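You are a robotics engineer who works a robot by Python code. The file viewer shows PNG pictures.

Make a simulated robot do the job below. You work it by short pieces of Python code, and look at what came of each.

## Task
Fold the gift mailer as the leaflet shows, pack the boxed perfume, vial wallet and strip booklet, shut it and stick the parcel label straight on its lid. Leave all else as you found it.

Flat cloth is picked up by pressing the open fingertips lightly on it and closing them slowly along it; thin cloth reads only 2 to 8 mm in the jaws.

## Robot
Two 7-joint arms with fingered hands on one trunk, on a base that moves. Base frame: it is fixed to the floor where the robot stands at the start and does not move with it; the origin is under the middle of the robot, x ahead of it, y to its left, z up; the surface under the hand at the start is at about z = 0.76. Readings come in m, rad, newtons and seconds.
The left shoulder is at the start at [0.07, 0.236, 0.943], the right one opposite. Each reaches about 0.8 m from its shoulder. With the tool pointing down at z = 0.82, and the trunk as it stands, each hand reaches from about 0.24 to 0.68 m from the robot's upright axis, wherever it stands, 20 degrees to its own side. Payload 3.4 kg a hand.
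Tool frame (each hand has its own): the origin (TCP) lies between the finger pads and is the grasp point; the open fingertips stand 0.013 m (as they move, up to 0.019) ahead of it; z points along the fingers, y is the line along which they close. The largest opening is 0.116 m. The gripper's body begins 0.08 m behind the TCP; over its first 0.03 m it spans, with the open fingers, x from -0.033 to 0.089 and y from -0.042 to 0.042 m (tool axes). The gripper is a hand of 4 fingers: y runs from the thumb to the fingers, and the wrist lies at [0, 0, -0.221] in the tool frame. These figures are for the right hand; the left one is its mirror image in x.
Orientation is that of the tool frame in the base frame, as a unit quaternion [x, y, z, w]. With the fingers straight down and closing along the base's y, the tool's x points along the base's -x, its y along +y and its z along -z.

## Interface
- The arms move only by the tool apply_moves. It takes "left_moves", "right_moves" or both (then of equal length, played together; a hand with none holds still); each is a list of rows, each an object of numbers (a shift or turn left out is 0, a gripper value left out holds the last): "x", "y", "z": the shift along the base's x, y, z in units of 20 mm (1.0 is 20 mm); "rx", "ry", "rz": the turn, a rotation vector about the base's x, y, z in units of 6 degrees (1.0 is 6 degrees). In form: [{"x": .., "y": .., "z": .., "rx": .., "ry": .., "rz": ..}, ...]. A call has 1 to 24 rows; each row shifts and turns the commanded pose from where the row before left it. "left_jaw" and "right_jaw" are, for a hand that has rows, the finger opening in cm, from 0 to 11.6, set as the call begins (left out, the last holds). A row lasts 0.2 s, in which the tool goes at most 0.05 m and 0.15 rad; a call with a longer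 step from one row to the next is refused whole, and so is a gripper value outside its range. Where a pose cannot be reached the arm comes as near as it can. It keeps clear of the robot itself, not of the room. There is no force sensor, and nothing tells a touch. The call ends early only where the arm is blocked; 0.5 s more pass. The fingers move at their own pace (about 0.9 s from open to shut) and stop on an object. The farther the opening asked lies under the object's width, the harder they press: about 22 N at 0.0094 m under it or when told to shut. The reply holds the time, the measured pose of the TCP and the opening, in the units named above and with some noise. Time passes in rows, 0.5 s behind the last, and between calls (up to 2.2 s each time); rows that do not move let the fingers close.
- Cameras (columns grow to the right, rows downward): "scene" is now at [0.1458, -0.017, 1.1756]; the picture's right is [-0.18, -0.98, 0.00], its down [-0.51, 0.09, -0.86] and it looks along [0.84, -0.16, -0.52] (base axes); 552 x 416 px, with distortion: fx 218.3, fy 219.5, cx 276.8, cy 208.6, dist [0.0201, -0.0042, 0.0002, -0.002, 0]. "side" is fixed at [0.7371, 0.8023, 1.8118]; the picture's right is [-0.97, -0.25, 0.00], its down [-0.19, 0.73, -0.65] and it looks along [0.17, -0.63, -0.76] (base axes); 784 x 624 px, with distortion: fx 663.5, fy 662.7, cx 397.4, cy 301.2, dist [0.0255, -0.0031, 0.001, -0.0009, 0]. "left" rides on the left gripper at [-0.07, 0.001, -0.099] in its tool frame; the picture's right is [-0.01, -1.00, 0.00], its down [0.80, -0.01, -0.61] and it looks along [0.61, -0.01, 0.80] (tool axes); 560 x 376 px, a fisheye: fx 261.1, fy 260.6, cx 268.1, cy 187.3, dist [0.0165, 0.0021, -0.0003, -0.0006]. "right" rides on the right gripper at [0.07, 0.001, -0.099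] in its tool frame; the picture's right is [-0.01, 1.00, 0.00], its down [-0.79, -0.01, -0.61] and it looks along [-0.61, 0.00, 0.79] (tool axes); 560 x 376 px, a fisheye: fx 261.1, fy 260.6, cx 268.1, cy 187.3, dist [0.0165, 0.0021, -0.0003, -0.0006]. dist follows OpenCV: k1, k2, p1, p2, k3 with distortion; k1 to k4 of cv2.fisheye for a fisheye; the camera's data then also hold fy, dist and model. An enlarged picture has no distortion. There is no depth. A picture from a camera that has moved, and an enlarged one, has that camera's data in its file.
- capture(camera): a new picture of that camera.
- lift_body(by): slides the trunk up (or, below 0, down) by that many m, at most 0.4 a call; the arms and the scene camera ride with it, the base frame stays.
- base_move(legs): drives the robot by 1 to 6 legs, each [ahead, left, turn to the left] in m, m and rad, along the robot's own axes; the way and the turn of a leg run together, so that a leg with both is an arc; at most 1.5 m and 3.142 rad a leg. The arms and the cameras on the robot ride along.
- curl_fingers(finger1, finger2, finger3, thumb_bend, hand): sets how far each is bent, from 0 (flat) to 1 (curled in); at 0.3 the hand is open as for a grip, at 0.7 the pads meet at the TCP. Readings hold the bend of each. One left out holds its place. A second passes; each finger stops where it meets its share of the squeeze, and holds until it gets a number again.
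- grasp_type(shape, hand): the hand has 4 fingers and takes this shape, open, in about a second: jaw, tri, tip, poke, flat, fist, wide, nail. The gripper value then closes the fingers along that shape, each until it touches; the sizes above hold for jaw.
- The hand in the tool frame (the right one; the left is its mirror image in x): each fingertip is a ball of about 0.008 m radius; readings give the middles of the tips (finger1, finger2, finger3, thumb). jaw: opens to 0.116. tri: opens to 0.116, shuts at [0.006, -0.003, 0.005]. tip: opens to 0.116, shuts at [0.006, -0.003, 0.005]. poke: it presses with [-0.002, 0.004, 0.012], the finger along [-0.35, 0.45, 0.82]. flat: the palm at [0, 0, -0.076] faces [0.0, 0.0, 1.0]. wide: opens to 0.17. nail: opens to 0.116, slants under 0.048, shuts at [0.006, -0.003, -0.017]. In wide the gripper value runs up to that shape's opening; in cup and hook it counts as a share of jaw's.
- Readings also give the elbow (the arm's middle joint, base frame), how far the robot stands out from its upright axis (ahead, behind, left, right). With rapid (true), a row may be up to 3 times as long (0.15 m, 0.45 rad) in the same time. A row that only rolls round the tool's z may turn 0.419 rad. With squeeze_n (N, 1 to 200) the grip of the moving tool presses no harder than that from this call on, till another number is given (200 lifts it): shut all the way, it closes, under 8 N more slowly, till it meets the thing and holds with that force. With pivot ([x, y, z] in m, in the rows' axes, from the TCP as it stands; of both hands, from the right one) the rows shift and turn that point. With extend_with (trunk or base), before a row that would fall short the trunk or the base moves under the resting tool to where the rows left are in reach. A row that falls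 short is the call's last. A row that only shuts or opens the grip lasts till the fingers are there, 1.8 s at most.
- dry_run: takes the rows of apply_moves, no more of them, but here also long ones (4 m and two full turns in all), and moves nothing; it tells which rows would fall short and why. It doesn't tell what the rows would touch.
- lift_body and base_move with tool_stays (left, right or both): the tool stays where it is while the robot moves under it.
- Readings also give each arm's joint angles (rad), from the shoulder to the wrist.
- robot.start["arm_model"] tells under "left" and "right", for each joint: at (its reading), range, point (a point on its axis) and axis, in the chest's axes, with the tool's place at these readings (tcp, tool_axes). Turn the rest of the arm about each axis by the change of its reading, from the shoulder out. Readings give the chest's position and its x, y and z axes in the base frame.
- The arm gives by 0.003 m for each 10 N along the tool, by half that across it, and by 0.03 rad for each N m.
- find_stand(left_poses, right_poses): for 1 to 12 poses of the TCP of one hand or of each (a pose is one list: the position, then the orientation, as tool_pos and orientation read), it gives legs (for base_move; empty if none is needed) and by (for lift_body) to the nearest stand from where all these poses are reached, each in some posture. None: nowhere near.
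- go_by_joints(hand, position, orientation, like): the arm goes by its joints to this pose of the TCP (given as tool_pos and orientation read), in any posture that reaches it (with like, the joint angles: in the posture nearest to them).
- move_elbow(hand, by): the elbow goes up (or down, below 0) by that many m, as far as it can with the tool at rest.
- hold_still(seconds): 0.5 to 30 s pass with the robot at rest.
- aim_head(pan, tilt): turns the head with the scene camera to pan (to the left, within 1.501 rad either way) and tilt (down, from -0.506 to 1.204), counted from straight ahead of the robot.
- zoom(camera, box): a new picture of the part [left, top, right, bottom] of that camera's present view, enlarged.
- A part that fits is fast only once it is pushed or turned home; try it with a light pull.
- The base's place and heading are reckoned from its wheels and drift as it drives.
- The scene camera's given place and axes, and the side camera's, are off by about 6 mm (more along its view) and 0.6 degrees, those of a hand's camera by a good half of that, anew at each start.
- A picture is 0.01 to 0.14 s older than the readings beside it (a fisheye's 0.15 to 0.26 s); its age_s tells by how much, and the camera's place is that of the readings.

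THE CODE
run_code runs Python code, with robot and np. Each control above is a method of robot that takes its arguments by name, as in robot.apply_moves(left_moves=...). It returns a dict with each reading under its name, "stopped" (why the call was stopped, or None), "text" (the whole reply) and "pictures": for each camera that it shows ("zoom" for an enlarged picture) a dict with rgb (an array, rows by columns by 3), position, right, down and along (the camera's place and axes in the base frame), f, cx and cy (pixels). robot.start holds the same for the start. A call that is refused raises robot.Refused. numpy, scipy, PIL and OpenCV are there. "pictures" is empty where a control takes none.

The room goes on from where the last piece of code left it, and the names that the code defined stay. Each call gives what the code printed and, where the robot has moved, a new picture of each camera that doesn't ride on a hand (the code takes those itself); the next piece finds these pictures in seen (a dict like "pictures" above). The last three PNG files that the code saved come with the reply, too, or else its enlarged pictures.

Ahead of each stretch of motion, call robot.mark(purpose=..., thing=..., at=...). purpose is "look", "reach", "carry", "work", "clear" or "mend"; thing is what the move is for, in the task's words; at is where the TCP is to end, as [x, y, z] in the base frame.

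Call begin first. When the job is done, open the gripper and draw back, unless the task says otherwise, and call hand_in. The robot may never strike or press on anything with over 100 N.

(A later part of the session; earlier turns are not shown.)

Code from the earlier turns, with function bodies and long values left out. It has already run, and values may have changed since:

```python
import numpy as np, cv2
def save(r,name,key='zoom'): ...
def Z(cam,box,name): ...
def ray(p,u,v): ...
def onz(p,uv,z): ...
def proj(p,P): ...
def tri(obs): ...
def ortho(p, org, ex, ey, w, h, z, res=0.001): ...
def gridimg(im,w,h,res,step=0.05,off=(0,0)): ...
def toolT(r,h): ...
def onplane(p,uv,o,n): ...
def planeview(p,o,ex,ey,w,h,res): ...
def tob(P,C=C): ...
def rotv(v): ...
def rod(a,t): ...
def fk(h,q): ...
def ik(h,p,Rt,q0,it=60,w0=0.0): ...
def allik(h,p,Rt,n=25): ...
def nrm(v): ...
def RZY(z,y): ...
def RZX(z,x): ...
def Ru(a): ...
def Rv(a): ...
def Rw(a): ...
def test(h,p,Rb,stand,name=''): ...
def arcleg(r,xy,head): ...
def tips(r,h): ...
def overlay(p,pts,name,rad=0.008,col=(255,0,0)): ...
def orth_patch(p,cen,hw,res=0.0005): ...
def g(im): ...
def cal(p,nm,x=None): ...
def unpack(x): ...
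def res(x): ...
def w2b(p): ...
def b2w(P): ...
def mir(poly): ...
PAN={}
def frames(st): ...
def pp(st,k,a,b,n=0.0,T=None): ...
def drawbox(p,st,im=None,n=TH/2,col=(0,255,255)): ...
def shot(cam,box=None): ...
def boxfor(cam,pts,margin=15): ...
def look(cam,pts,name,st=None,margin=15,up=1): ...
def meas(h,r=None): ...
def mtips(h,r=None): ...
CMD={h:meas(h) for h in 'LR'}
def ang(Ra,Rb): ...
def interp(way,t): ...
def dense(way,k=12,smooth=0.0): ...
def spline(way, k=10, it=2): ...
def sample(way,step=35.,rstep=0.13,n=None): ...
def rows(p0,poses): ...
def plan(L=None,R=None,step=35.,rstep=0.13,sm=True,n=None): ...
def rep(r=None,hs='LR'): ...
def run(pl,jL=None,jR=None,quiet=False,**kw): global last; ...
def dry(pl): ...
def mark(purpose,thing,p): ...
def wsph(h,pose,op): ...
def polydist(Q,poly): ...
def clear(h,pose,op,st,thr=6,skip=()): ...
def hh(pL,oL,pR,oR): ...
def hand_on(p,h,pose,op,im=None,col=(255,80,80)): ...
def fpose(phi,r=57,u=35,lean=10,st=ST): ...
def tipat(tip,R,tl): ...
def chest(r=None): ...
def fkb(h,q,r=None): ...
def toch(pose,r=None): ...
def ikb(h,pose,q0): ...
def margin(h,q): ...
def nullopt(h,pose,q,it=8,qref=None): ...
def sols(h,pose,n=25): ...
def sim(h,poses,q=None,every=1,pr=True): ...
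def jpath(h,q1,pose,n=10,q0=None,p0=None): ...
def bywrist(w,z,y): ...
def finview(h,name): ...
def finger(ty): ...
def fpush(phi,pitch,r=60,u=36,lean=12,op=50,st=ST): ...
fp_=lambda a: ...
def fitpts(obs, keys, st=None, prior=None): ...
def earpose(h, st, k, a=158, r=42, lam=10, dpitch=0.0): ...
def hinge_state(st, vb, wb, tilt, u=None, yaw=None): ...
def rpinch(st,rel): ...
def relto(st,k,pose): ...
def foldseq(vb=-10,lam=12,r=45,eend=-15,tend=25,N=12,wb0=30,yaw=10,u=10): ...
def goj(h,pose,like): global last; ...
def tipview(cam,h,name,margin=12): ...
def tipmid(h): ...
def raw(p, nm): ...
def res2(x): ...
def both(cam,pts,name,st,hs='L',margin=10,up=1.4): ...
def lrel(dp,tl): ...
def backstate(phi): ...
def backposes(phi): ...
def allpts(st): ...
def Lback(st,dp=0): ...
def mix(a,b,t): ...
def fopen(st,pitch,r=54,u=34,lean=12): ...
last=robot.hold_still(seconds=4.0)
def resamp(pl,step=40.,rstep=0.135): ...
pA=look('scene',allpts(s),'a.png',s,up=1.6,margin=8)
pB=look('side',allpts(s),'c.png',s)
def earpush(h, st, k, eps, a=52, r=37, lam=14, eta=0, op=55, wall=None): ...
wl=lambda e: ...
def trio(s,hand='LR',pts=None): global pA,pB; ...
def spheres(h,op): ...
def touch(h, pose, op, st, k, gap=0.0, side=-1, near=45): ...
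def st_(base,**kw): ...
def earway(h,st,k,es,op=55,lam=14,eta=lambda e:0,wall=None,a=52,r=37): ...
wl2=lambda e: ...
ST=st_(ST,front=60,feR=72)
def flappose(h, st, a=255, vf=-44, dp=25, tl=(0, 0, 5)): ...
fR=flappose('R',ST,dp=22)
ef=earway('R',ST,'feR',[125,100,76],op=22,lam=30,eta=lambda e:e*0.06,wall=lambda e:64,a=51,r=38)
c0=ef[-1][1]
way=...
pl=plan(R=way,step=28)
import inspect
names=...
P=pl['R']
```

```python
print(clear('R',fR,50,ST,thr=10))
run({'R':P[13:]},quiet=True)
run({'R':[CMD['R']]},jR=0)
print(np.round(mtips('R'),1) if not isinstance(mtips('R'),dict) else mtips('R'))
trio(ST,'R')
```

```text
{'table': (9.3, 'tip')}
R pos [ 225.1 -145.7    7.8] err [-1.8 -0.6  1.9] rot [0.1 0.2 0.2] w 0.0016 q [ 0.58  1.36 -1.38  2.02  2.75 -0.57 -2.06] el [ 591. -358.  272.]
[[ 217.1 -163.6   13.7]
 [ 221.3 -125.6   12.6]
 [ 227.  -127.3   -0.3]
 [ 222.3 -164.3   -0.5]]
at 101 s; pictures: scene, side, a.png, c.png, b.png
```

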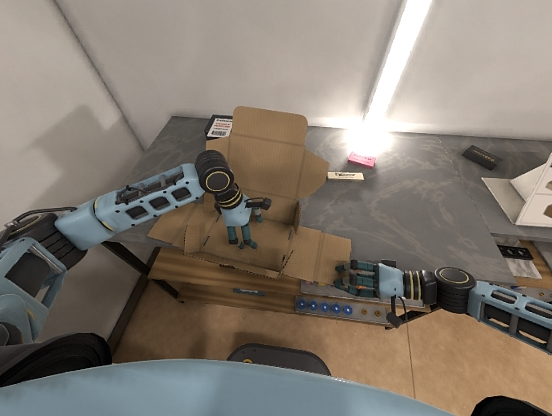

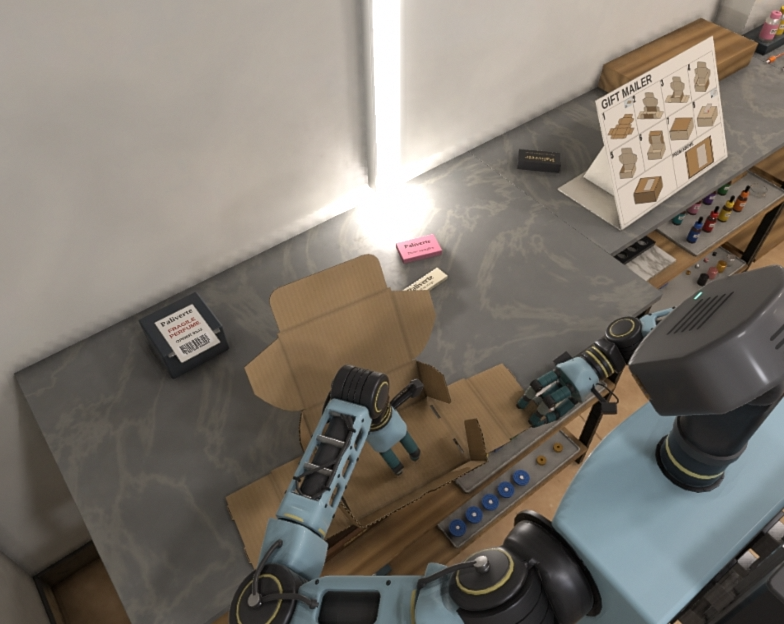

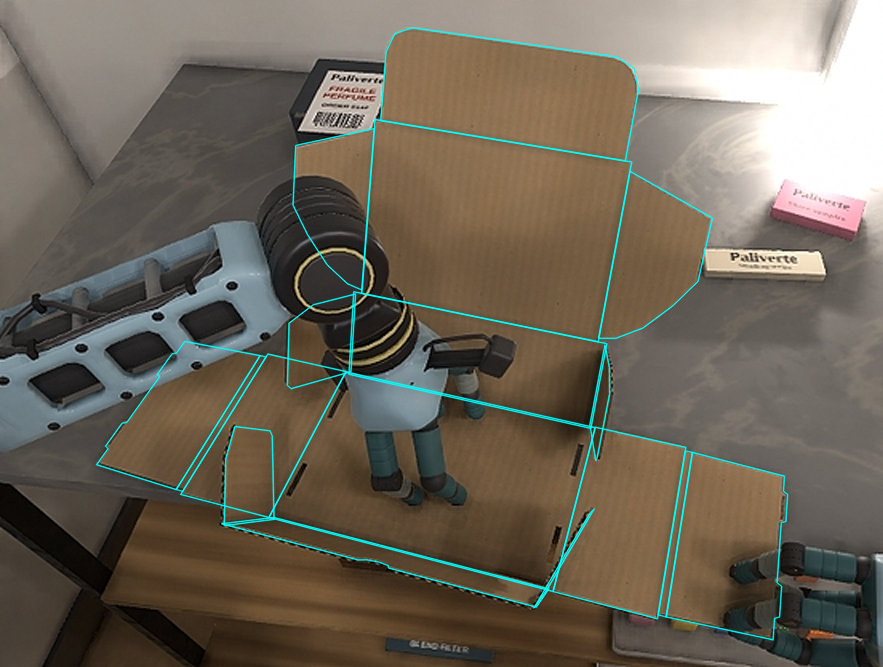

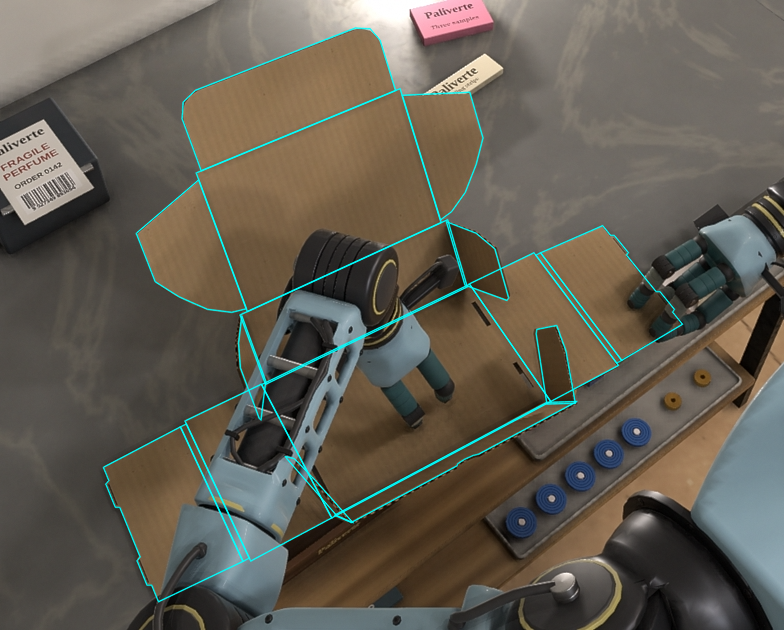

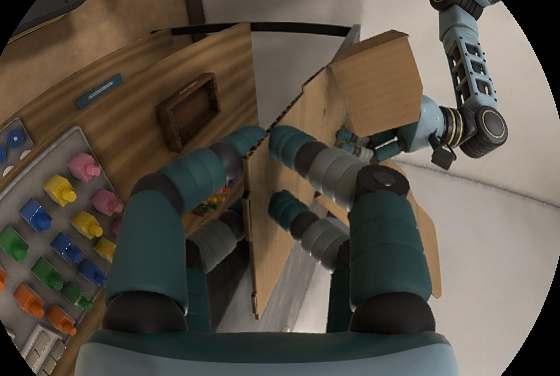

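```python
relR=relto(ST,'inR',CMD['R'])
def flap2(h,st,a=255,vf=-44,dp=22,sl=0):
    sg=1 if h=='R' else -1; Ri,t=frames(st)['in'+h]
    R=Ri@Rw(-sg*sl)@Rv(sg*(90-dp))@RZY([0,0,-1],[-sg,0,0])
    return tipat(Ri@np.array([sg*a,vf,0])+t,R,(0,0,5))
for u in (70,95,110):
  S1=st_(ST,u=u,v=-100,yaw=0)
  for sl in (0,15,28):
    fL=flap2('L',S1,sl=sl); print('u',u,'sl',sl,fL[0].round(),fL[1][:,2].round(2),clear('L',fL,50,S1,thr=10)); sols('L',fL,12)
  print('R'); sim('R',[flap2('R',S1)])
```

```text
u 70 sl 0 [-190. -144.    6.] [ 0.93  0.   -0.37] {'table': (4.5, 'fing')}
   [-0.35  1.11 -0.05  1.61 -0.82  1.38  1.24] m 0.63 el [-387. -422.  213.]
   [ 0.03  1.41 -0.7   1.61  2.7  -1.21 -2.14] m 0.17 el [-409. -383.  277.]
   [ 0.55  1.46 -1.28  1.61  2.81 -1.18 -2.22] m 0.06 el [-411. -370.  293.]
u 70 sl 15 [-189. -145.    6.] [ 0.9   0.24 -0.37] {}
   [ 0.44  1.6  -1.32  1.78 -0.06  0.92  0.77] m 0.73 el [-417. -392.  323.]
   [ 0.89  1.6  -1.76  1.78 -0.07  0.93  0.78] m 0.73 el [-417. -394.  321.]
   [-0.49  0.59  0.42  1.78  1.89 -1.5  -1.62] m 0.51 el [-306. -489.  132.]
   [-0.66  1.67 -0.28  1.78  0.07  0.93  0.67] m 0.49 el [-415. -374.  336.]
   [-0.91  1.88 -0.19  1.78 -2.75 -0.97 -2.71] m 0.11 el [-405. -329.  364.]
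u 70 sl 28 [-189. -146.    6.] [ 0.82  0.44 -0.37] {}
   [-0.34  1.74 -0.74  1.93  0.46  0.78  0.38] m 0.58 el [-415. -378.  358.]
   [-0.58  0.37  0.55  1.93  1.76 -1.42 -1.52] m 0.57 el [-256. -524.  116.]
   [-0.72  0.59  0.46  1.93 -1.18  1.2   1.55] m 0.43 el [-307. -533.  157.]
   [ 0.9   1.69 -1.87  1.93  0.18  0.73  0.6 ] m 0.58 el [-417. -416.  335.]
   [ 1.76  0.4   2.6   1.93 -1.58 -1.65  2.98] m -0.03 el [-260. -161.  361.]
R
0 [ 0.57  1.42 -1.3   1.73  2.76 -1.04 -2.15] m 0.10 el [ 596. -368.  286.] 
u 95 sl 0 [-165. -144.    6.] [ 0.93  0.   -0.37] {'table': (4.5, 'fing')}
   [ 0.4   1.44 -1.13  1.68 -0.38  1.11  0.97] m 0.83 el [-410. -372.  287.]
   [ 1.01  1.45 -1.79  1.68 -0.28  1.09  0.9 ] m 0.78 el [-411. -359.  301.]
   [ 0.21  1.43 -0.91  1.68  2.72 -1.12 -2.14] m 0.14 el [-410. -377.  282.]
   [ 1.68  0.17  2.55  1.68  1.36  1.75 -0.11] m 0.02 el [-203. -140.  344.]
u 95 sl 15 [-164. -145.    6.] [ 0.9   0.24 -0.37] {}
   [-0.57  0.69  0.33  1.85  1.97 -1.34 -1.63] m 0.59 el [-324. -494.  151.]
   [-0.52  0.6   0.37  1.85 -1.26  1.42  1.55] m 0.59 el [-305. -494.  134.]
   [ 1.73  0.26  2.6   1.85  1.48  1.67 -0.14] m -0.03 el [-227. -147.  357.]
   [ 0.98  1.58 -1.86  1.85 -0.08  0.84  0.79] m 0.66 el [-416. -391.  318.]
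   [ 1.71  0.22  2.57  1.85 -1.62 -1.72  3.  ] m -0.00 el [-216. -143.  350.]
u 95 sl 28 [-164. -146.    6.] [ 0.82  0.44 -0.37] {}
   [-0.21  1.7  -0.83  2.    0.43  0.69  0.39] m 0.52 el [-416. -385.  349.]
   [ 0.71  1.67 -1.69  2.    0.24  0.66  0.54] m 0.52 el [-418. -408.  334.]
   [-0.69  0.49  0.45  2.   -1.3   1.22  1.61] m 0.47 el [-283. -537.  140.]
   [-0.7   0.52  0.44  2.    1.87 -1.2  -1.54] m 0.45 el [-289. -537.  144.]
   [ 1.7   0.23  2.58  2.    1.7   1.75 -0.19] m -0.02 el [-218. -144.  348.]
   [ 1.68  0.2   2.57  2.   -1.41 -1.78  2.96] m 0.00 el [-210. -142.  343.]
   [ 0.24  1.67 -1.25  2.   -2.82 -0.67 -2.67] m 0.04 el [-417. -398.  341.]
R
0 [ 0.56  1.44 -1.29  1.66  2.78 -1.11 -2.18] m 0.08 el [ 597. -371.  289.] 
u 110 sl 0 [-150. -144.    6.] [ 0.93  0.   -0.37] {'table': (4.5, 'fing')}
   [-0.15  1.33 -0.47  1.72 -0.58  1.12  1.12] m 0.80 el [-405. -393.  257.]
   [ 1.69  0.13  2.57  1.72  1.38  1.73 -0.12] m -0.00 el [-192. -138.  347.]
   [ 0.57  1.44 -1.31  1.72  2.78 -1.06 -2.17] m 0.08 el [-410. -367.  290.]
u 110 sl 15 [-149. -145.    6.] [ 0.9   0.24 -0.37] {}
   [-0.11  1.57 -0.77  1.89 -0.07  0.79  0.79] m 0.62 el [-416. -389.  317.]
   [-0.52  0.56  0.36  1.89  1.85 -1.41 -1.57] m 0.60 el [-297. -496.  129.]
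   [ 1.74  0.22  2.61  1.89  1.52  1.67 -0.16] m -0.05 el [-215. -144.  358.]
   [-0.98  1.9  -0.11  1.89 -2.69 -0.85 -2.76] m 0.17 el [-402. -320.  363.]
   [-0.97  1.87 -0.1   1.89  0.41  0.84  0.41] m 0.18 el [-404. -326.  360.]
   [ 2.86  1.57  2.54  1.89 -0.07  0.79  0.79] m 0.02 el [-416. -389.  317.]
   [ 0.98  1.57 -1.85  1.89 -0.08  0.79  0.79] m 0.62 el [-416. -389.  317.]
u 110 sl 28 [-149. -146.    6.] [ 0.82  0.44 -0.37] {}
   [-0.68  0.45  0.43  2.03  1.8  -1.21 -1.51] m 0.47 el [-274. -539.  135.]
   [-0.61  0.33  0.47  2.03 -1.44  1.34  1.66] m 0.48 el [-244. -534.  116.]
   [-0.55  1.74 -0.52  2.03  0.56  0.67  0.28] m 0.48 el [-414. -369.  353.]
   [ 1.67  0.14  2.58  2.03  1.78  1.8  -0.19] m -0.01 el [-194. -138.  341.]
   [2.76 1.44 2.47 2.03 0.48 0.65 0.34] m 0.09 el [-416. -379.  347.]
   [ 0.34  1.65 -1.34  2.03 -2.82 -0.62 -2.67] m 0.04 el [-417. -399.  335.]
R
0 [ 0.56  1.45 -1.28  1.62  2.79 -1.16 -2.2 ] m 0.07 el [ 598. -372.  290.]
at 101 s; pictures: none, as the robot has not moved
```

```python
def hold(st,k,rel):
    Rf,t=frames(st)[k]; return Rf@rel[0]+t,Rf@rel[1]
S1=st_(ST,u=95,v=-103,yaw=0)
fL=flap2('L',S1,vf=-43,sl=3)
z=fL[1][:,2]
pre=(fL[0]+np.array([-50,-3,9.]),fL[1])
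R0=CMD['L'][1]
def slerpR(Ra,Rb,t): return interp([(np.zeros(3),Ra),(np.zeros(3),Rb)],t)[1]
wayL=[(np.array([-26,-58,75.]),slerpR(R0,fL[1],0.04)),(np.array([-45,-75,130.]),slerpR(R0,fL[1],0.2)),(np.array([-125,-115,128.]),slerpR(R0,fL[1],0.5)),(np.array([-205,-142,80.]),slerpR(R0,fL[1],0.82)),(pre[0]+np.array([-12,0,10.]),fL[1]),pre]
plL=plan(L=wayL,step=40,rstep=0.14)['L']; N=len(plL)
ts=np.clip((np.arange(1,N+1)-4)/7.,0,1); ts=ts*ts*(3-2*ts)
Ss=[mix(ST,S1,t) for t in ts]
plR=[hold(s,'inR',relR) for s in Ss]
pl={'L':plL,'R':plR}
for i in range(N): print(i,plL[i][0].round(),plR[i][0].round(),clear('L',plL[i],50,Ss[i],thr=14),clear('R',plR[i],2,Ss[i],thr=8,skip=('inR',)))
Q=sim('L',plL+[fL],every=2); sim('R',plR,every=4)
d=dry({'L':plL+[fL],'R':plR+[plR[-1]]}); print(d['text'][:400])
print(clear('L',fL,50,S1,thr=12))
```

```text
0 [-25. -57.  59.] [ 227. -145.    6.] {} {}
1 [-33. -64.  94.] [ 227. -145.    6.] {} {}
2 [-44. -72. 116.] [ 227. -145.    6.] {} {}
3 [-60. -82. 126.] [ 227. -145.    6.] {} {}
4 [-79. -92. 129.] [ 234. -145.    6.] {} {}
5 [ -99. -102.  128.] [ 253. -146.    6.] {'feL': (10.4, 'tip')} {}
6 [-119. -111.  124.] [ 278. -146.    6.] {'feL': (12.0, 'nail')} {}
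7 [-139. -119.  117.] [ 305. -146.    6.] {} {}
8 [-159. -126.  108.] [ 330. -147.    6.] {} {}
9 [-178. -133.   96.] [ 348. -147.    6.] {} {'table': (7.8, 'fing')}
10 [-195. -139.   82.] [ 355. -147.    6.] {} {'table': (7.5, 'fing')}
11 [-209. -143.   65.] [ 355. -147.    6.] {} {'table': (7.5, 'fing')}
12 [-219. -147.   42.] [ 355. -147.    6.] {} {'table': (7.5, 'fing')}
13 [-215. -149.   15.] [ 355. -147.    6.] {'table': (12.6, 'fing')} {'table': (7.5, 'fing')}
0 [ 0.92  0.83 -1.05  2.02  1.31 -1.51  1.  ] m 0.49 el [-328. -238.  227.] 
2 [ 0.93  1.05 -0.94  2.21  1.45 -1.4   0.82] m 0.30 el [-368. -272.  260.] 
4 [ 0.79  1.39 -0.83  2.34  1.64 -1.11  0.42] m 0.18 el [-407. -344.  303.] 
6 [ 0.66  1.74 -0.89  2.35  2.04 -0.77 -0.27] m 0.17 el [-416. -407.  368.] 
8 [ 0.77  1.84 -1.18  2.23  2.47 -0.75 -1.07] m 0.29 el [-413. -433.  381.] 
10 [ 0.89  1.8  -1.45  2.01  2.71 -0.93 -1.65] m 0.15 el [-416. -431.  362.] 
12 [ 0.9   1.64 -1.6   1.72  2.85 -1.15 -2.11] m 0.01 el [-417. -399.  331.] 
14 [ 0.32  1.48 -1.08  1.72  2.82 -1.05 -2.2 ] m 0.05 el [-412. -378.  294.] 
0 [ 0.53  1.35 -1.32  2.01  2.73 -0.58 -2.04] m 0.13 el [ 591. -361.  267.] 
4 [ 0.35  1.35 -1.12  2.    2.67 -0.63 -2.  ] m 0.20 el [ 591. -370.  263.] 
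8 [ 0.23  1.43 -0.94  1.76  2.72 -1.02 -2.12] m 0.14 el [ 597. -381.  281.] 
12 [ 0.14  1.42 -0.82  1.67  2.7  -1.13 -2.13] m 0.16 el [ 597. -383.  278.] 
13 [ 0.11  1.41 -0.79  1.67  2.69 -1.14 -2.12] m 0.17 el [ 596. -384.  277.] 
dry 15 every row is in reach
left fingertips at the last pose, as now bent (base frame): [[0.885, 0.423, 0.798], [0.916, 0.402, 0.8], [0.934, 0.426, 0.722], [0.904, 0.448, 0.723]]
right fingertips at the last pose, as now bent (base frame): [[0.576, 0.04, 0.767], [0.606, 0.017, 0.767], [0.603, 0.013, 0.754], [0.573, 0.036, 0.754]]
every row is in reach
left fingertips at the last pose, as now bent (base frame): [[0.885, 0.423, 0.798], [0.916, 0.402, 0.8], [0.934, 0.426, 0.722], [0.904, 0.448, 0.723]]
right fingertips at the last pose, as now bent (base frame): [[0.576, 0.04, 0.767], [0.606, 0.017, 0.767], [0.603, 0.013, 0.754], [0.573, 0.036, 0.754]]
{'table': (9.6, 'fing')}
at 101 s; pictures: scene, side
```

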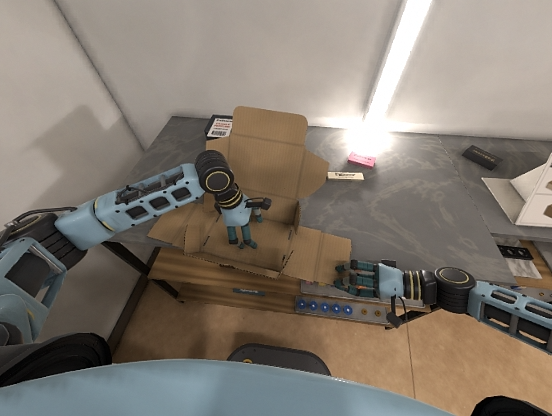

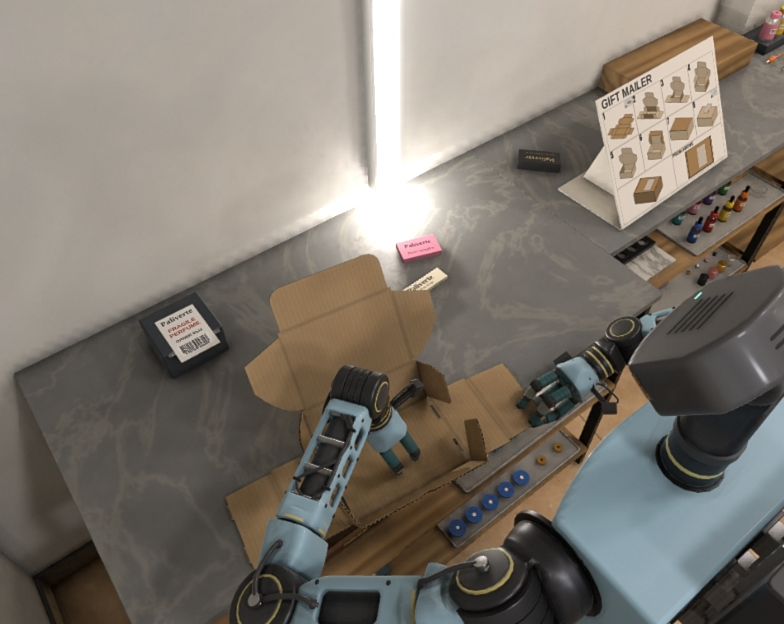

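```python
for i in range(2,10): plL[i]=(plL[i][0]+np.array([0,0,9*np.sin(np.pi*(i-1)/9)]),plL[i][1])
mark('reach','gift mailer left side flap',fL[0])
run({'L':plL,'R':plR},jL=5.0)
ST=S1
trio(ST,'LR')
```

```text
L pos [-160.1 -123.7  115.9] err [ 54.5  25.6 101. ] rot [-22.1  14.4  24.5] w 0.0502 q [-0.52  0.89  0.56  2.23  1.8  -1.4  -0.63] el [-366. -466.  183.]
R pos [ 328.1 -149.4    8.6] err [-26.5  -2.4   2.7] rot [ 0.   0.5 -2. ] w 0.0021 q [ 0.54  1.46 -1.3   1.78  2.81 -1.   -2.18] el [ 601. -375.  293.]
STOPPED stopped in row 11 (left hand): the arm was blocked; the commanded pose is now the measured one
clock: 105.1
left_tool_pos: [0.9269, 0.4109, 0.8719]
left_orientation: [0.906, 0.001, -0.161, 0.391]
left_width: 0.0502
left_shape: jaw
left_bend: [0.53, 0.52, 0.53, 0.53]
left_fingertips: [[-0.0181, 0.0336, 0.0045], [0.0187, 0.0333, 0.0055], [0.0191, -0.0335, 0.0048], [-0.018, -0.0322, 0.004]]
left_joint angles: [-0.525, 0.887, 0.564, 2.231, 1.805, -1.395, -0.63]
left_elbow: [0.7866, 0.7849, 0.939]
right_tool_pos: [0.603, 0.0447, 0.7646]
right_orientation: [0.286, 0.775, 0.528, 0.195]
right_width: 0.0021
right_shape: jaw
right_bend: [0.71, 0.71, 0.71, 0.69]
right_fingertips: [[0.0191, 0.0062,
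Traceback (most recent call last):
  File "code88", line 4, in <module>
    run({'L':plL,'R':plR},jL=5.0)
    ~~~^^^^^^^^^^^^^^^^^^^^^^^^^^
  File "code21", line 68, in run
    raise RuntimeError('stopped')
RuntimeError: stopped
at 105 s; pictures: scene, side
```

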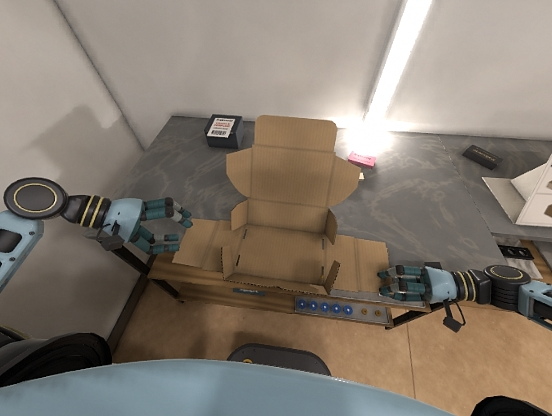

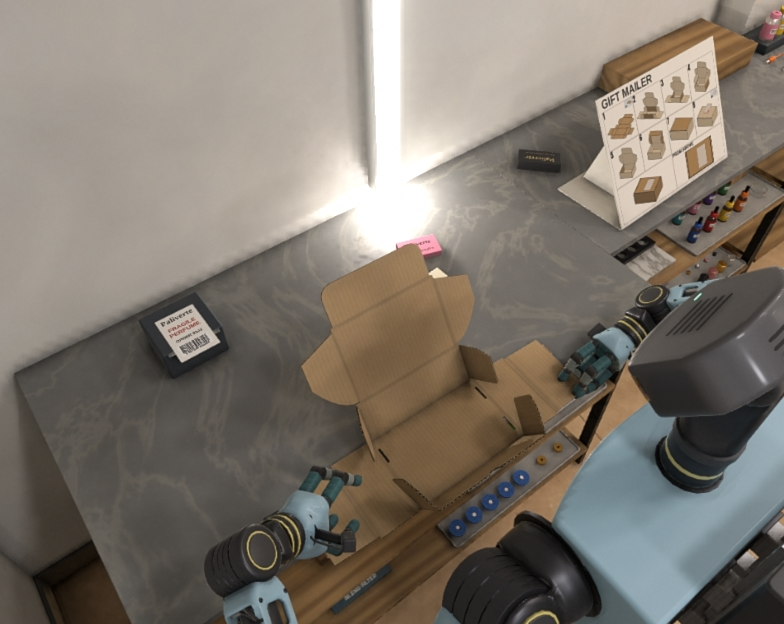

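```python
print(last['text'][600:1800])
r=robot.capture(camera='right'); save(r,'a.png','right')
r=robot.capture(camera='left'); save(r,'b.png','left')
```

```text
0.0038], [-0.0193, 0.0069, 0.0043], [-0.0184, -0.0073, 0.0036], [0.0193, -0.007, 0.0032]]
right_joint angles: [0.543, 1.464, -1.299, 1.782, 2.812, -0.997, -2.185]
right_elbow: [0.2562, -0.0287, 1.0491]
left joints allow a turn about the tool's z of: [2.269, -3.665]
right joints allow a turn about the tool's z of: [5.236, -0.873]
trunk travel left (down, up): [-0.6, 0.34]
robot x, y, heading: [0.4881, 0.4302, -0.676]
stands out: [0.402, 0.263, 0.528, 0.564]
chest position: [0.4918, 0.4315, 1.0936]
chest axes: [[0.7804, -0.6252, -0.0009], [0.6252, 0.7804, 0.0002], [0.0006, -0.0007, 1.0]]
head pan, tilt: [0.122, 0.92]
stopped in row 11 (left hand): the arm was blocked; the commanded pose is now the measured one
at 105 s; pictures: a.png, b.png
```

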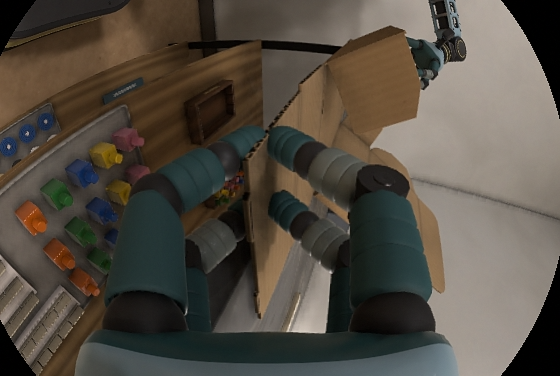

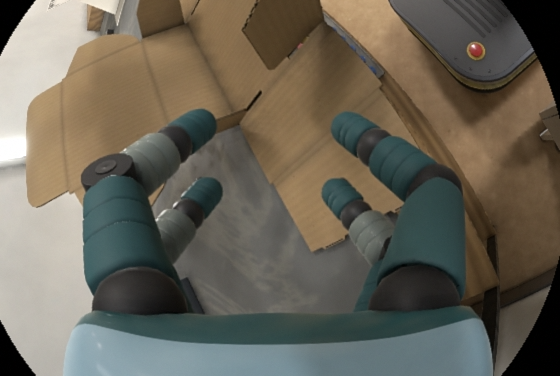

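```python
mark('mend','left elbow, blocked near the cabinet',CMD['L'][0])
r=robot.aim_head(pan=1.45,tilt=0.7)
print(r['text'][-400:])
pC=shot('scene')
Z('scene',[0,0,552,416],'a.png')
```

```text
ight_joint angles: [0.543, 1.466, -1.3, 1.784, 2.812, -0.995, -2.185]
right_elbow: [0.2562, -0.0287, 1.0491]
trunk travel left (down, up): [-0.6, 0.34]
robot x, y, heading: [0.4882, 0.4303, -0.676]
stands out: [0.402, 0.263, 0.528, 0.564]
chest position: [0.4921, 0.4316, 1.0938]
chest axes: [[0.7803, -0.6254, -0.0011], [0.6254, 0.7803, 0.0002], [0.0007, -0.0008, 1.0]]
head pan, tilt: [1.45, 0.702]
at 107 s; pictures: scene, side, a.png
```

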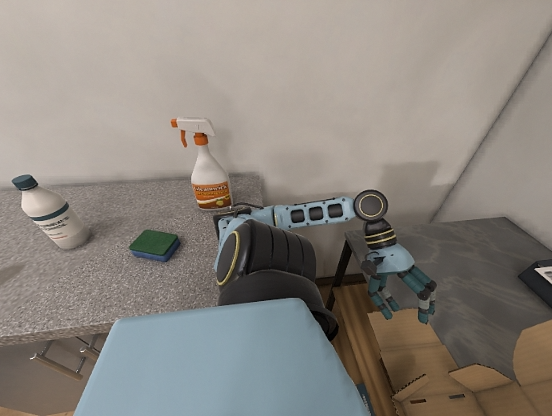

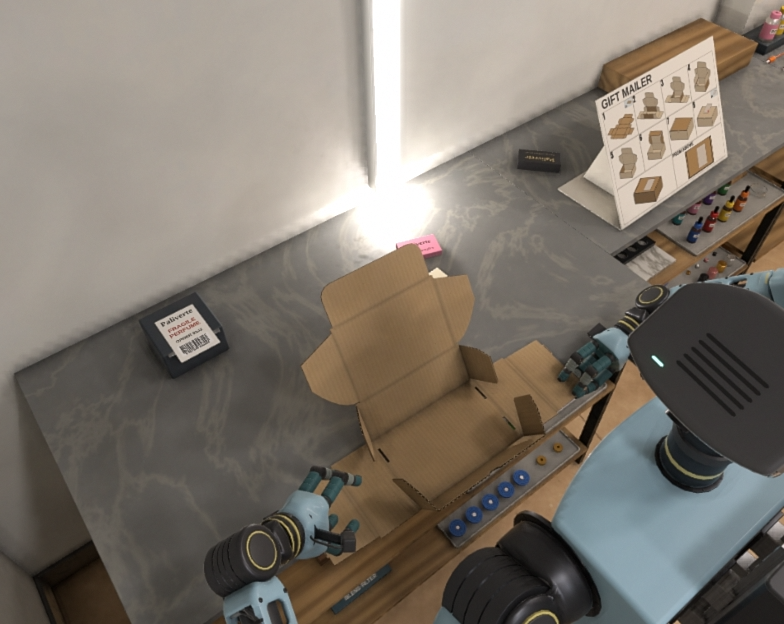

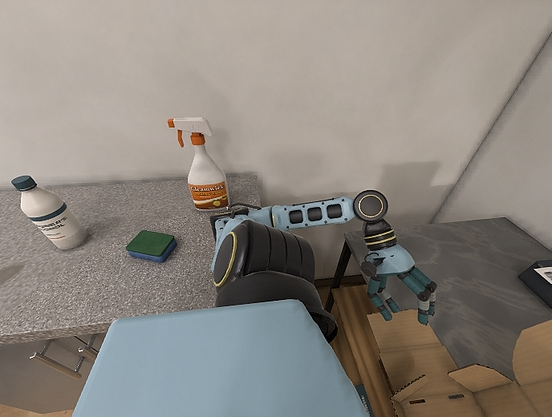

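```python
zc=0.756+0.104
for nm,uv in [('bottle base front',(214,210)),('bottle base L',(198,206)),('bottle base R',(231,204)),('sponge',(155,250)),('cab back right',(261,173)),('cab back left',(0,188)),('cab front',(0,345)),('cab front2',(110,330)),('cab right edge',(264,205))]:
    print(nm,b2w(onz(pC,uv,zc)).round())
for P in ([-366,-466,183],[-417,-430,360],[-410,-377,282]): print(P,proj(pC,w2b(P)))
r=robot.zoom(camera='scene',box=[150,100,330,300]); save(r,'a.png')
```

```text
bottle base front [[-531. -547.  104.]]
bottle base L [[-557. -600.  104.]]
bottle base R [[-555. -494.  104.]]
sponge [[-387. -683.  104.]]
cab back right [[-736. -383.  104.]]
cab back left [[ -740. -1294.   104.]]
cab front [[-195. -895.  104.]]
cab front2 [[-196. -710.  104.]]
cab right edge [[-537. -387.  104.]]
[-366, -466, 183] [[235.6805 226.9563]]
[-417, -430, 360] [[243.353  147.6423]]
[-410, -377, 282] [[269.7886 179.7423]]
at 107 s; pictures: a.png
```

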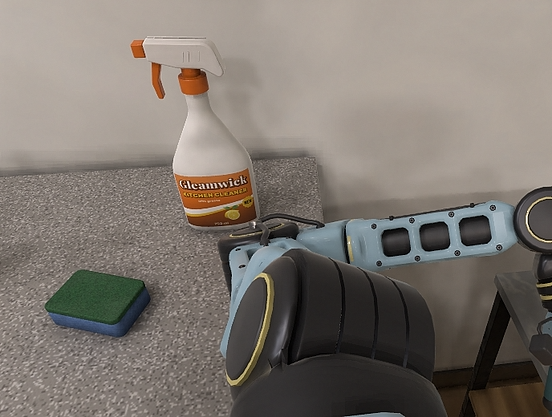

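```python
last=robot.move_elbow(hand='left',by=0.16); rep()
last=robot.aim_head(pan=0.12,tilt=0.92)
print({h:(CMD[h][0].round(1),meas(h)[0].round(1)) for h in 'LR'})
# tray from the right hand's hold
def st_from(st,k,rel,pose):
    Rf=pose[1]@rel[1].T; t=pose[0]-Rf@rel[0]
    return st_(st,u=t[0],v=t[1],yaw=np.degrees(np.arctan2(Rf[1,0],Rf[0,0])))
ST=st_from(ST,'inR',relR,meas('R')); print(ST['u'],ST['v'],ST['yaw'])
trio(ST,'L')
```

```text
L pos [-160.2 -123.5  115.5] err [-0.1  0.2 -0.4] rot [0. 0. 0.] w 0.0499 q [-1.16  1.23  0.96  2.23  2.12 -1.02 -0.79] el [-408. -466.  293.]
R pos [ 327.9 -149.6    8.6] err [-0.2 -0.3  0. ] rot [0. 0. 0.] w 0.0021 q [ 0.55  1.47 -1.3   1.79  2.81 -1.   -2.18] el [ 598. -375.  294.]
{'L': (array([-160.1, -123.7,  115.9]), array([-160.2, -123.5,  115.5])), 'R': (array([ 328.1, -149.4,    8.6]), array([ 327.9, -149.6,    8.6]))}
70.02316175048594 -96.42817586037174 -2.0405458205353746
at 110 s; pictures: scene, side, a.png, c.png, b.png
```

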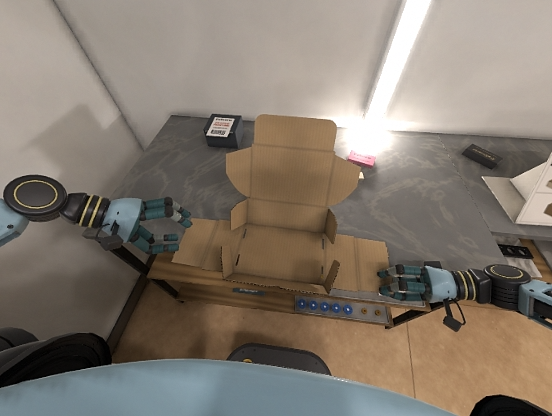

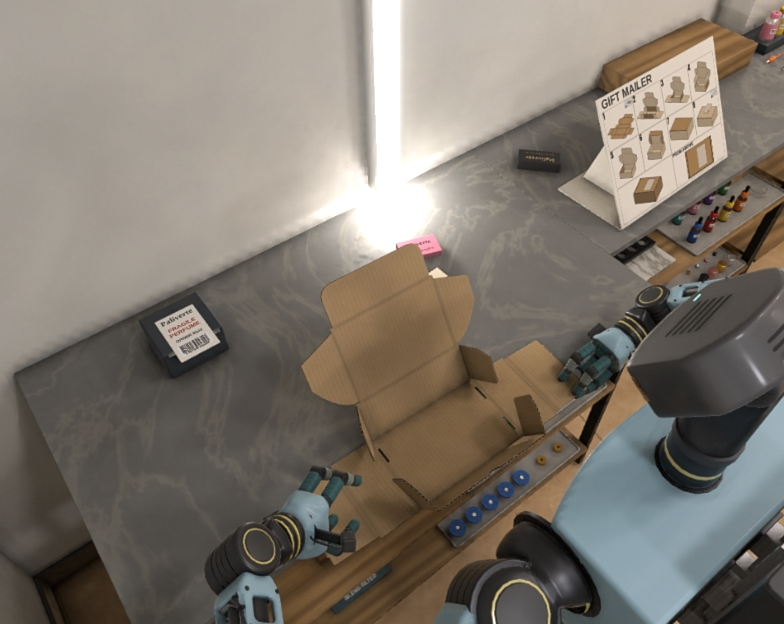

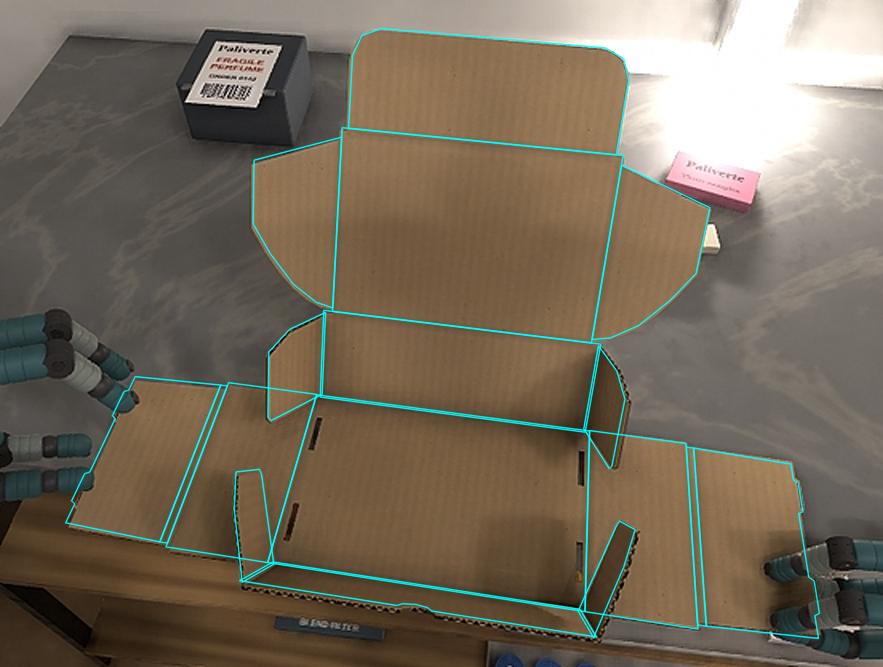

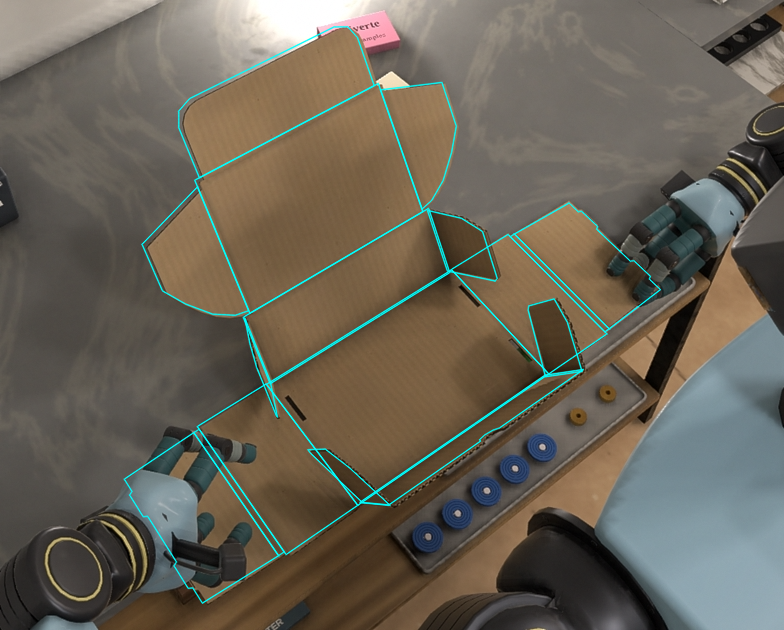

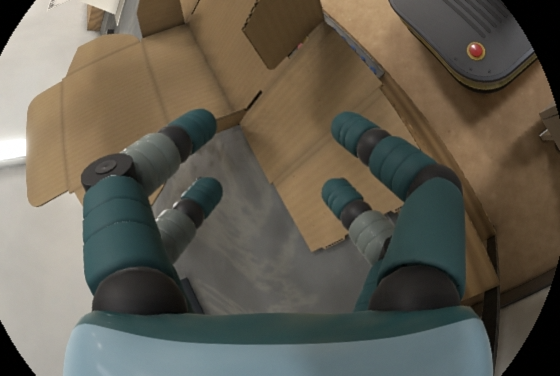

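```python
print([k for k in d.keys()])
print([j['range'] for j in robot.start['arm_model']['left']['joints']] if isinstance(robot.start['arm_model']['left'],dict) and 'joints' in robot.start['arm_model']['left'] else robot.start['arm_model']['left'])
def sim0(h,poses,q,every=1):
    q=np.array(q,float); Q=[]
    for i,ps in enumerate(poses):
        q,e=ikb(h,ps,q); Q.append(q)
        if i%every==0 or i==len(poses)-1: print(i,q.round(2),'el',fkb(h,q)[2][3].round(0),'FAIL %.3f'%e if e>1e-3 else '')
    return Q
_=sim0('L',plL,[0.87,0.78,-1.08,1.95,1.24,-1.5,1.01])
```

```text
['stopped', 'text', 'every row is in reach', 'left fingertips at the last pose, as now bent (base frame)', 'right fingertips at the last pose, as now bent (base frame)', 'pictures']
{'at': [0.13317, 2.01655, 0.17418, 1.80397, 2.08235, -1.74987, 1.86122], 'range': [[-1.15192, 2.96706], [-0.40143, 2.56563], [-2.56563, 2.56563], [0.03491, 2.51327], [-2.86234, 2.86234], [-2.00713, 2.00713], [-3.00197, 3.00197]], 'point': [[0.0681, 0.1689, 0.0003], [0.0681, 0.2358, 0.0003], [0.0633, 0.3099, 0.0354], [0.0796, 0.4804, 0.1255], [0.1758, 0.4778, 0.1569], [0.3703, 0.4198, 0.1942], [0.3705, 0.4198, 0.1392]], 'axis': [[0.0, -1.0, -0.0003], [0.9909, 0.0, 0.1347], [0.0581, -0.9021, -0.4275], [0.2914, 0.4249, -0.8571], [-0.9424, 0.2811, -0.181], [-0.2857, -0.9583, -0.001], [-0.0032, -0.0001, 1.0]], 'slides': [False, False, False, False, False, False, False], 'tcp': [0.371, 0.4198, -0.0272], 'tool_axes': [[-1.0, -0.0008, -0.0032], [-0.0008, 1.0, 0.0001], [0.0032, 0.0001, -1.0]]}
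0 [ 0.9   0.83 -1.02  2.02  1.31 -1.53  1.  ] el [-326. -239.  222.] 
1 [ 0.92  0.92 -0.95  2.12  1.37 -1.51  0.93] el [-344. -251.  237.] 
2 [ 0.89  1.04 -0.87  2.21  1.45 -1.45  0.81] el [-365. -272.  251.] 
3 [ 0.83  1.19 -0.8   2.29  1.53 -1.33  0.65] el [-387. -304.  268.] 
4 [ 0.73  1.38 -0.73  2.34  1.65 -1.15  0.43] el [-406. -344.  297.] 
5 [ 0.62  1.6  -0.71  2.36  1.84 -0.94  0.12] el [-415. -382.  339.] 
6 [ 0.58  1.77 -0.78  2.35  2.1  -0.77 -0.28] el [-413. -409.  376.] 
7 [ 0.63  1.85 -0.93  2.31  2.34 -0.72 -0.71] el [-410. -425.  390.] 
8 [ 0.69  1.87 -1.1   2.23  2.52 -0.76 -1.09] el [-410. -433.  388.] 
9 [ 0.74  1.86 -1.23  2.13  2.65 -0.83 -1.41] el [-412. -434.  379.] 
10 [ 0.77  1.81 -1.34  2.01  2.75 -0.93 -1.68] el [-414. -428.  367.] 
11 [ 0.77  1.74 -1.41  1.87  2.82 -1.04 -1.91] el [-416. -416.  352.] 
12 [ 0.77  1.64 -1.47  1.72  2.86 -1.15 -2.11] el [-416. -399.  331.] 
13 [ 0.29  1.53 -1.04  1.61  2.86 -1.2  -2.25] el [-414. -383.  306.]
at 110 s; pictures: none, as the robot has not moved
```

```python
mark('mend','trunk up so the left elbow clears the cabinet',CMD['L'][0])
last=robot.lift_body(by=0.08,tool_stays='both'); rep(); print(last['stopped'],last['chest position'])
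for h in 'LR': print(h,(meas(h)[0]-CMD[h][0]).round(1))
```

```text
L pos [-160.  -125.   113.6] err [ 0.1 -1.3 -2.3] rot [0. 0. 0.] w 0.0499 q [-1.16  1.34  0.67  2.11  2.17 -0.8  -1.03] el [-409. -440.  375.]
R pos [ 328.1 -149.7    8.1] err [-0.  -0.3 -0.5] rot [-0.   0.1  0. ] w 0.0017 q [ 0.48  1.25 -1.34  1.51  2.81 -1.03 -2.33] el [ 582. -350.  319.]
None [0.4921, 0.4316, 1.1699]
L [ 0.1 -1.3 -2.3]
R [-0.  -0.3 -0.5]
at 112 s; pictures: scene, side
```

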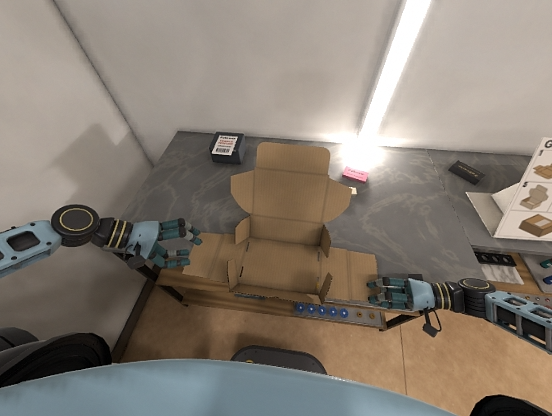

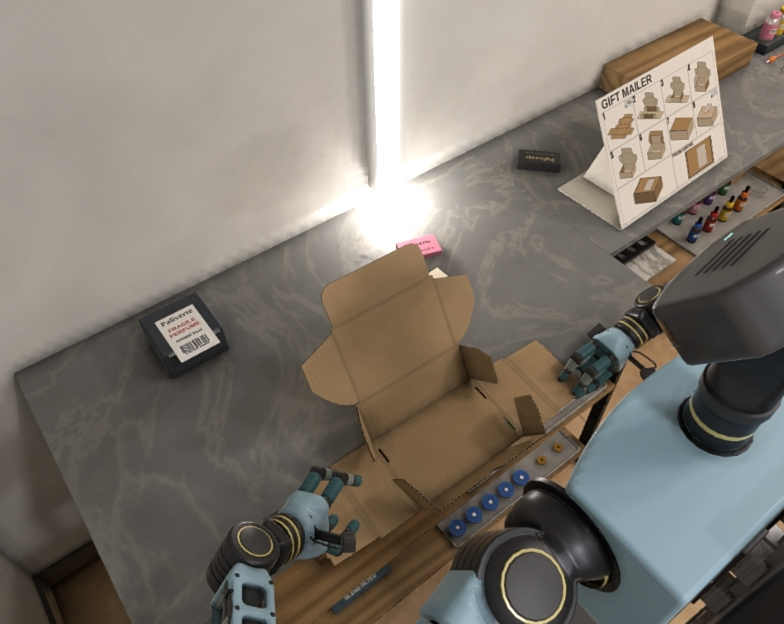

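```python
Rc=CMD['L'][1]
wayL=[(np.array([-198,-140,85.]),slerpR(Rc,fL[1],0.55)),(pre[0]+np.array([-12,0,12.]),fL[1]),pre]
plL=plan(L=wayL,step=38,rstep=0.135)['L']; N=len(plL)
RT=hold(S1,'inR',relR)
plR=[interp([CMD['R'],RT],min(1,(i+1)/3)) for i in range(N)]
for i in range(N): print(i,plL[i][0].round(),plR[i][0].round(),clear('L',plL[i],50,mix(ST,S1,min(1,(i+1)/3)),thr=14))
d=dry({'L':plL+[fL],'R':plR+[plR[-1]]}); ok='every row' in d['text']; print(ok,d['text'][:200])
if ok:
    mark('reach','gift mailer left side flap',fL[0])
    run({'L':plL,'R':plR})
    ST=st_from(ST,'inR',relR,meas('R')); print(ST['u'],ST['v'],ST['yaw'])
    trio(ST,'L')
```

```text
0 [-175. -130.  104.] [ 337. -149.    8.] {}
1 [-189. -136.   91.] [ 346. -148.    7.] {}
2 [-204. -142.   72.] [ 355. -147.    6.] {}
3 [-217. -146.   46.] [ 355. -147.    6.] {}
4 [-215. -149.   15.] [ 355. -147.    6.] {'table': (12.6, 'fing')}
dry 6 every row is in reach
left fingertips at the last pose, as now bent (base frame): [[0.887, 0.426, 0.79], [0.918, 0.404, 0.79], [0.932, 0.424, 0.728], [0.902, 0.447, 0.729]]
right fingertips at the last pose, as now bent (base frame): [[0.577, 0.039, 0.766], [0.607, 0.015, 0.766], [0.604, 0.011, 0.754], [0.573, 0.034, 0.754]]
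True every row is in reach
left fingertips at the last pose, as now bent (base frame): [[0.887, 0.426, 0.79], [0.918, 0.404, 0.79], [0.932, 0.424, 0.728], [0.902, 0.447, 0.729]]
right fingertips at the las
L pos [-215.2 -149.2   14.9] err [-0.6  0.   0. ] rot [ 0.  -0.2 -0.1] w 0.0499 q [-0.23  0.99 -0.19  1.33  2.26 -1.43 -2.08] el [-367. -413.  260.]
R pos [ 353.  -147.5    5.3] err [-1.6 -0.5 -0.6] rot [0.2 0.1 0.2] w 0.0018 q [ 0.44  1.23 -1.26  1.4   2.75 -1.14 -2.32] el [ 580. -351.  313.]
93.26193036155843 -104.18475230772724 0.16130225629495204
at 114 s; pictures: scene, side, a.png, c.png, b.png
```

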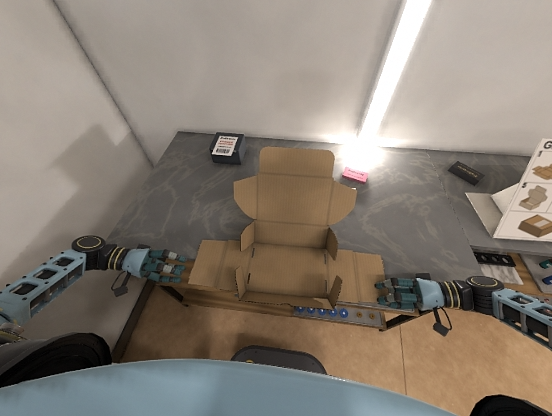

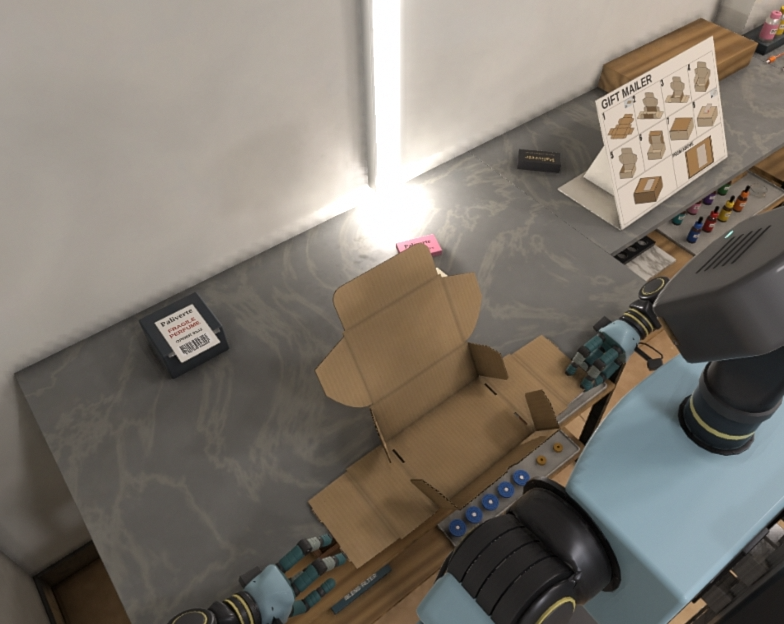

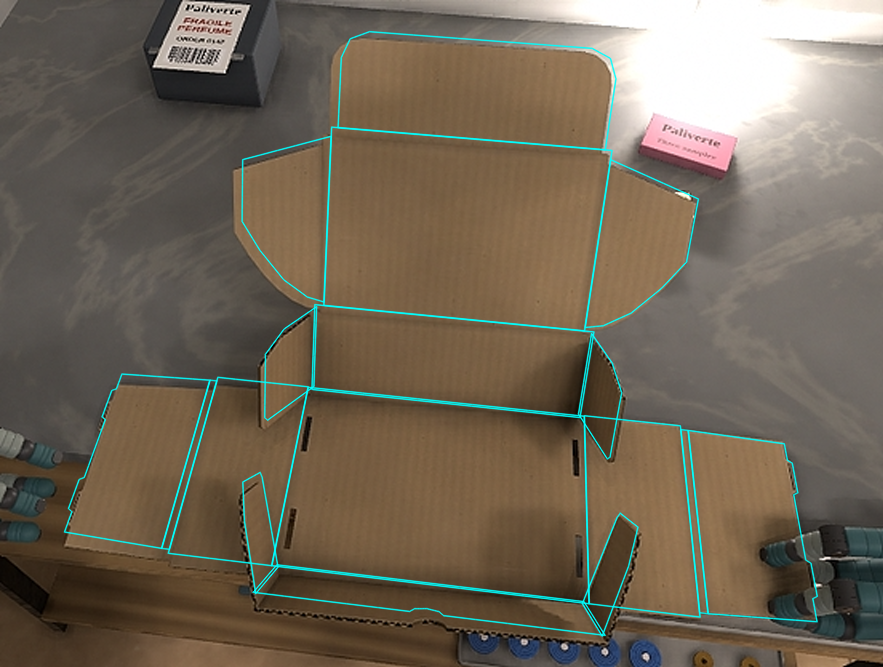

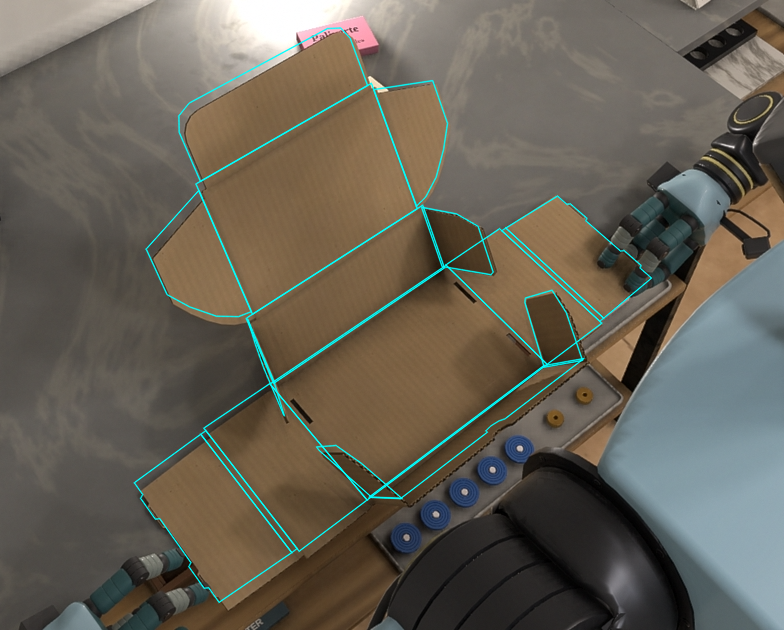

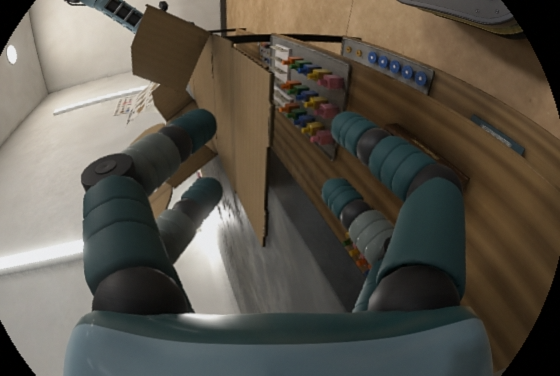

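```python
obs=[(pA,(65,546),'inL',-279,-69),(pB,(228,609),'inL',-279,-69),(pA,(119,386),'inL',-279,69.5),(pB,(141,490),'inL',-279,69.5),(pA,(785,444),'inR',279,69.5),(pB,(557,197),'inR',279,69.5),(pA,(233,170),'wL',-175,269),(pA,(255,608),'front',-113.5,-152.5),(pA,(608,642),'front',113.5,-152.5)]
S2=fitpts(obs,['u','v','yaw','front','back'],ST)
```

```text
{'u': 95.0, 'v': -109.3, 'yaw': 1.2, 'front': 59.8, 'back': 61.1} res [-0.9 -0.2  0.1  0.5 -0.2 -1.1 -0.6  0.7 -0.9  0.3  0.2 -0.8  0.5  0.5  0.6 -0.9  1.6  1. ]
at 114 s; pictures: none, as the robot has not moved
```

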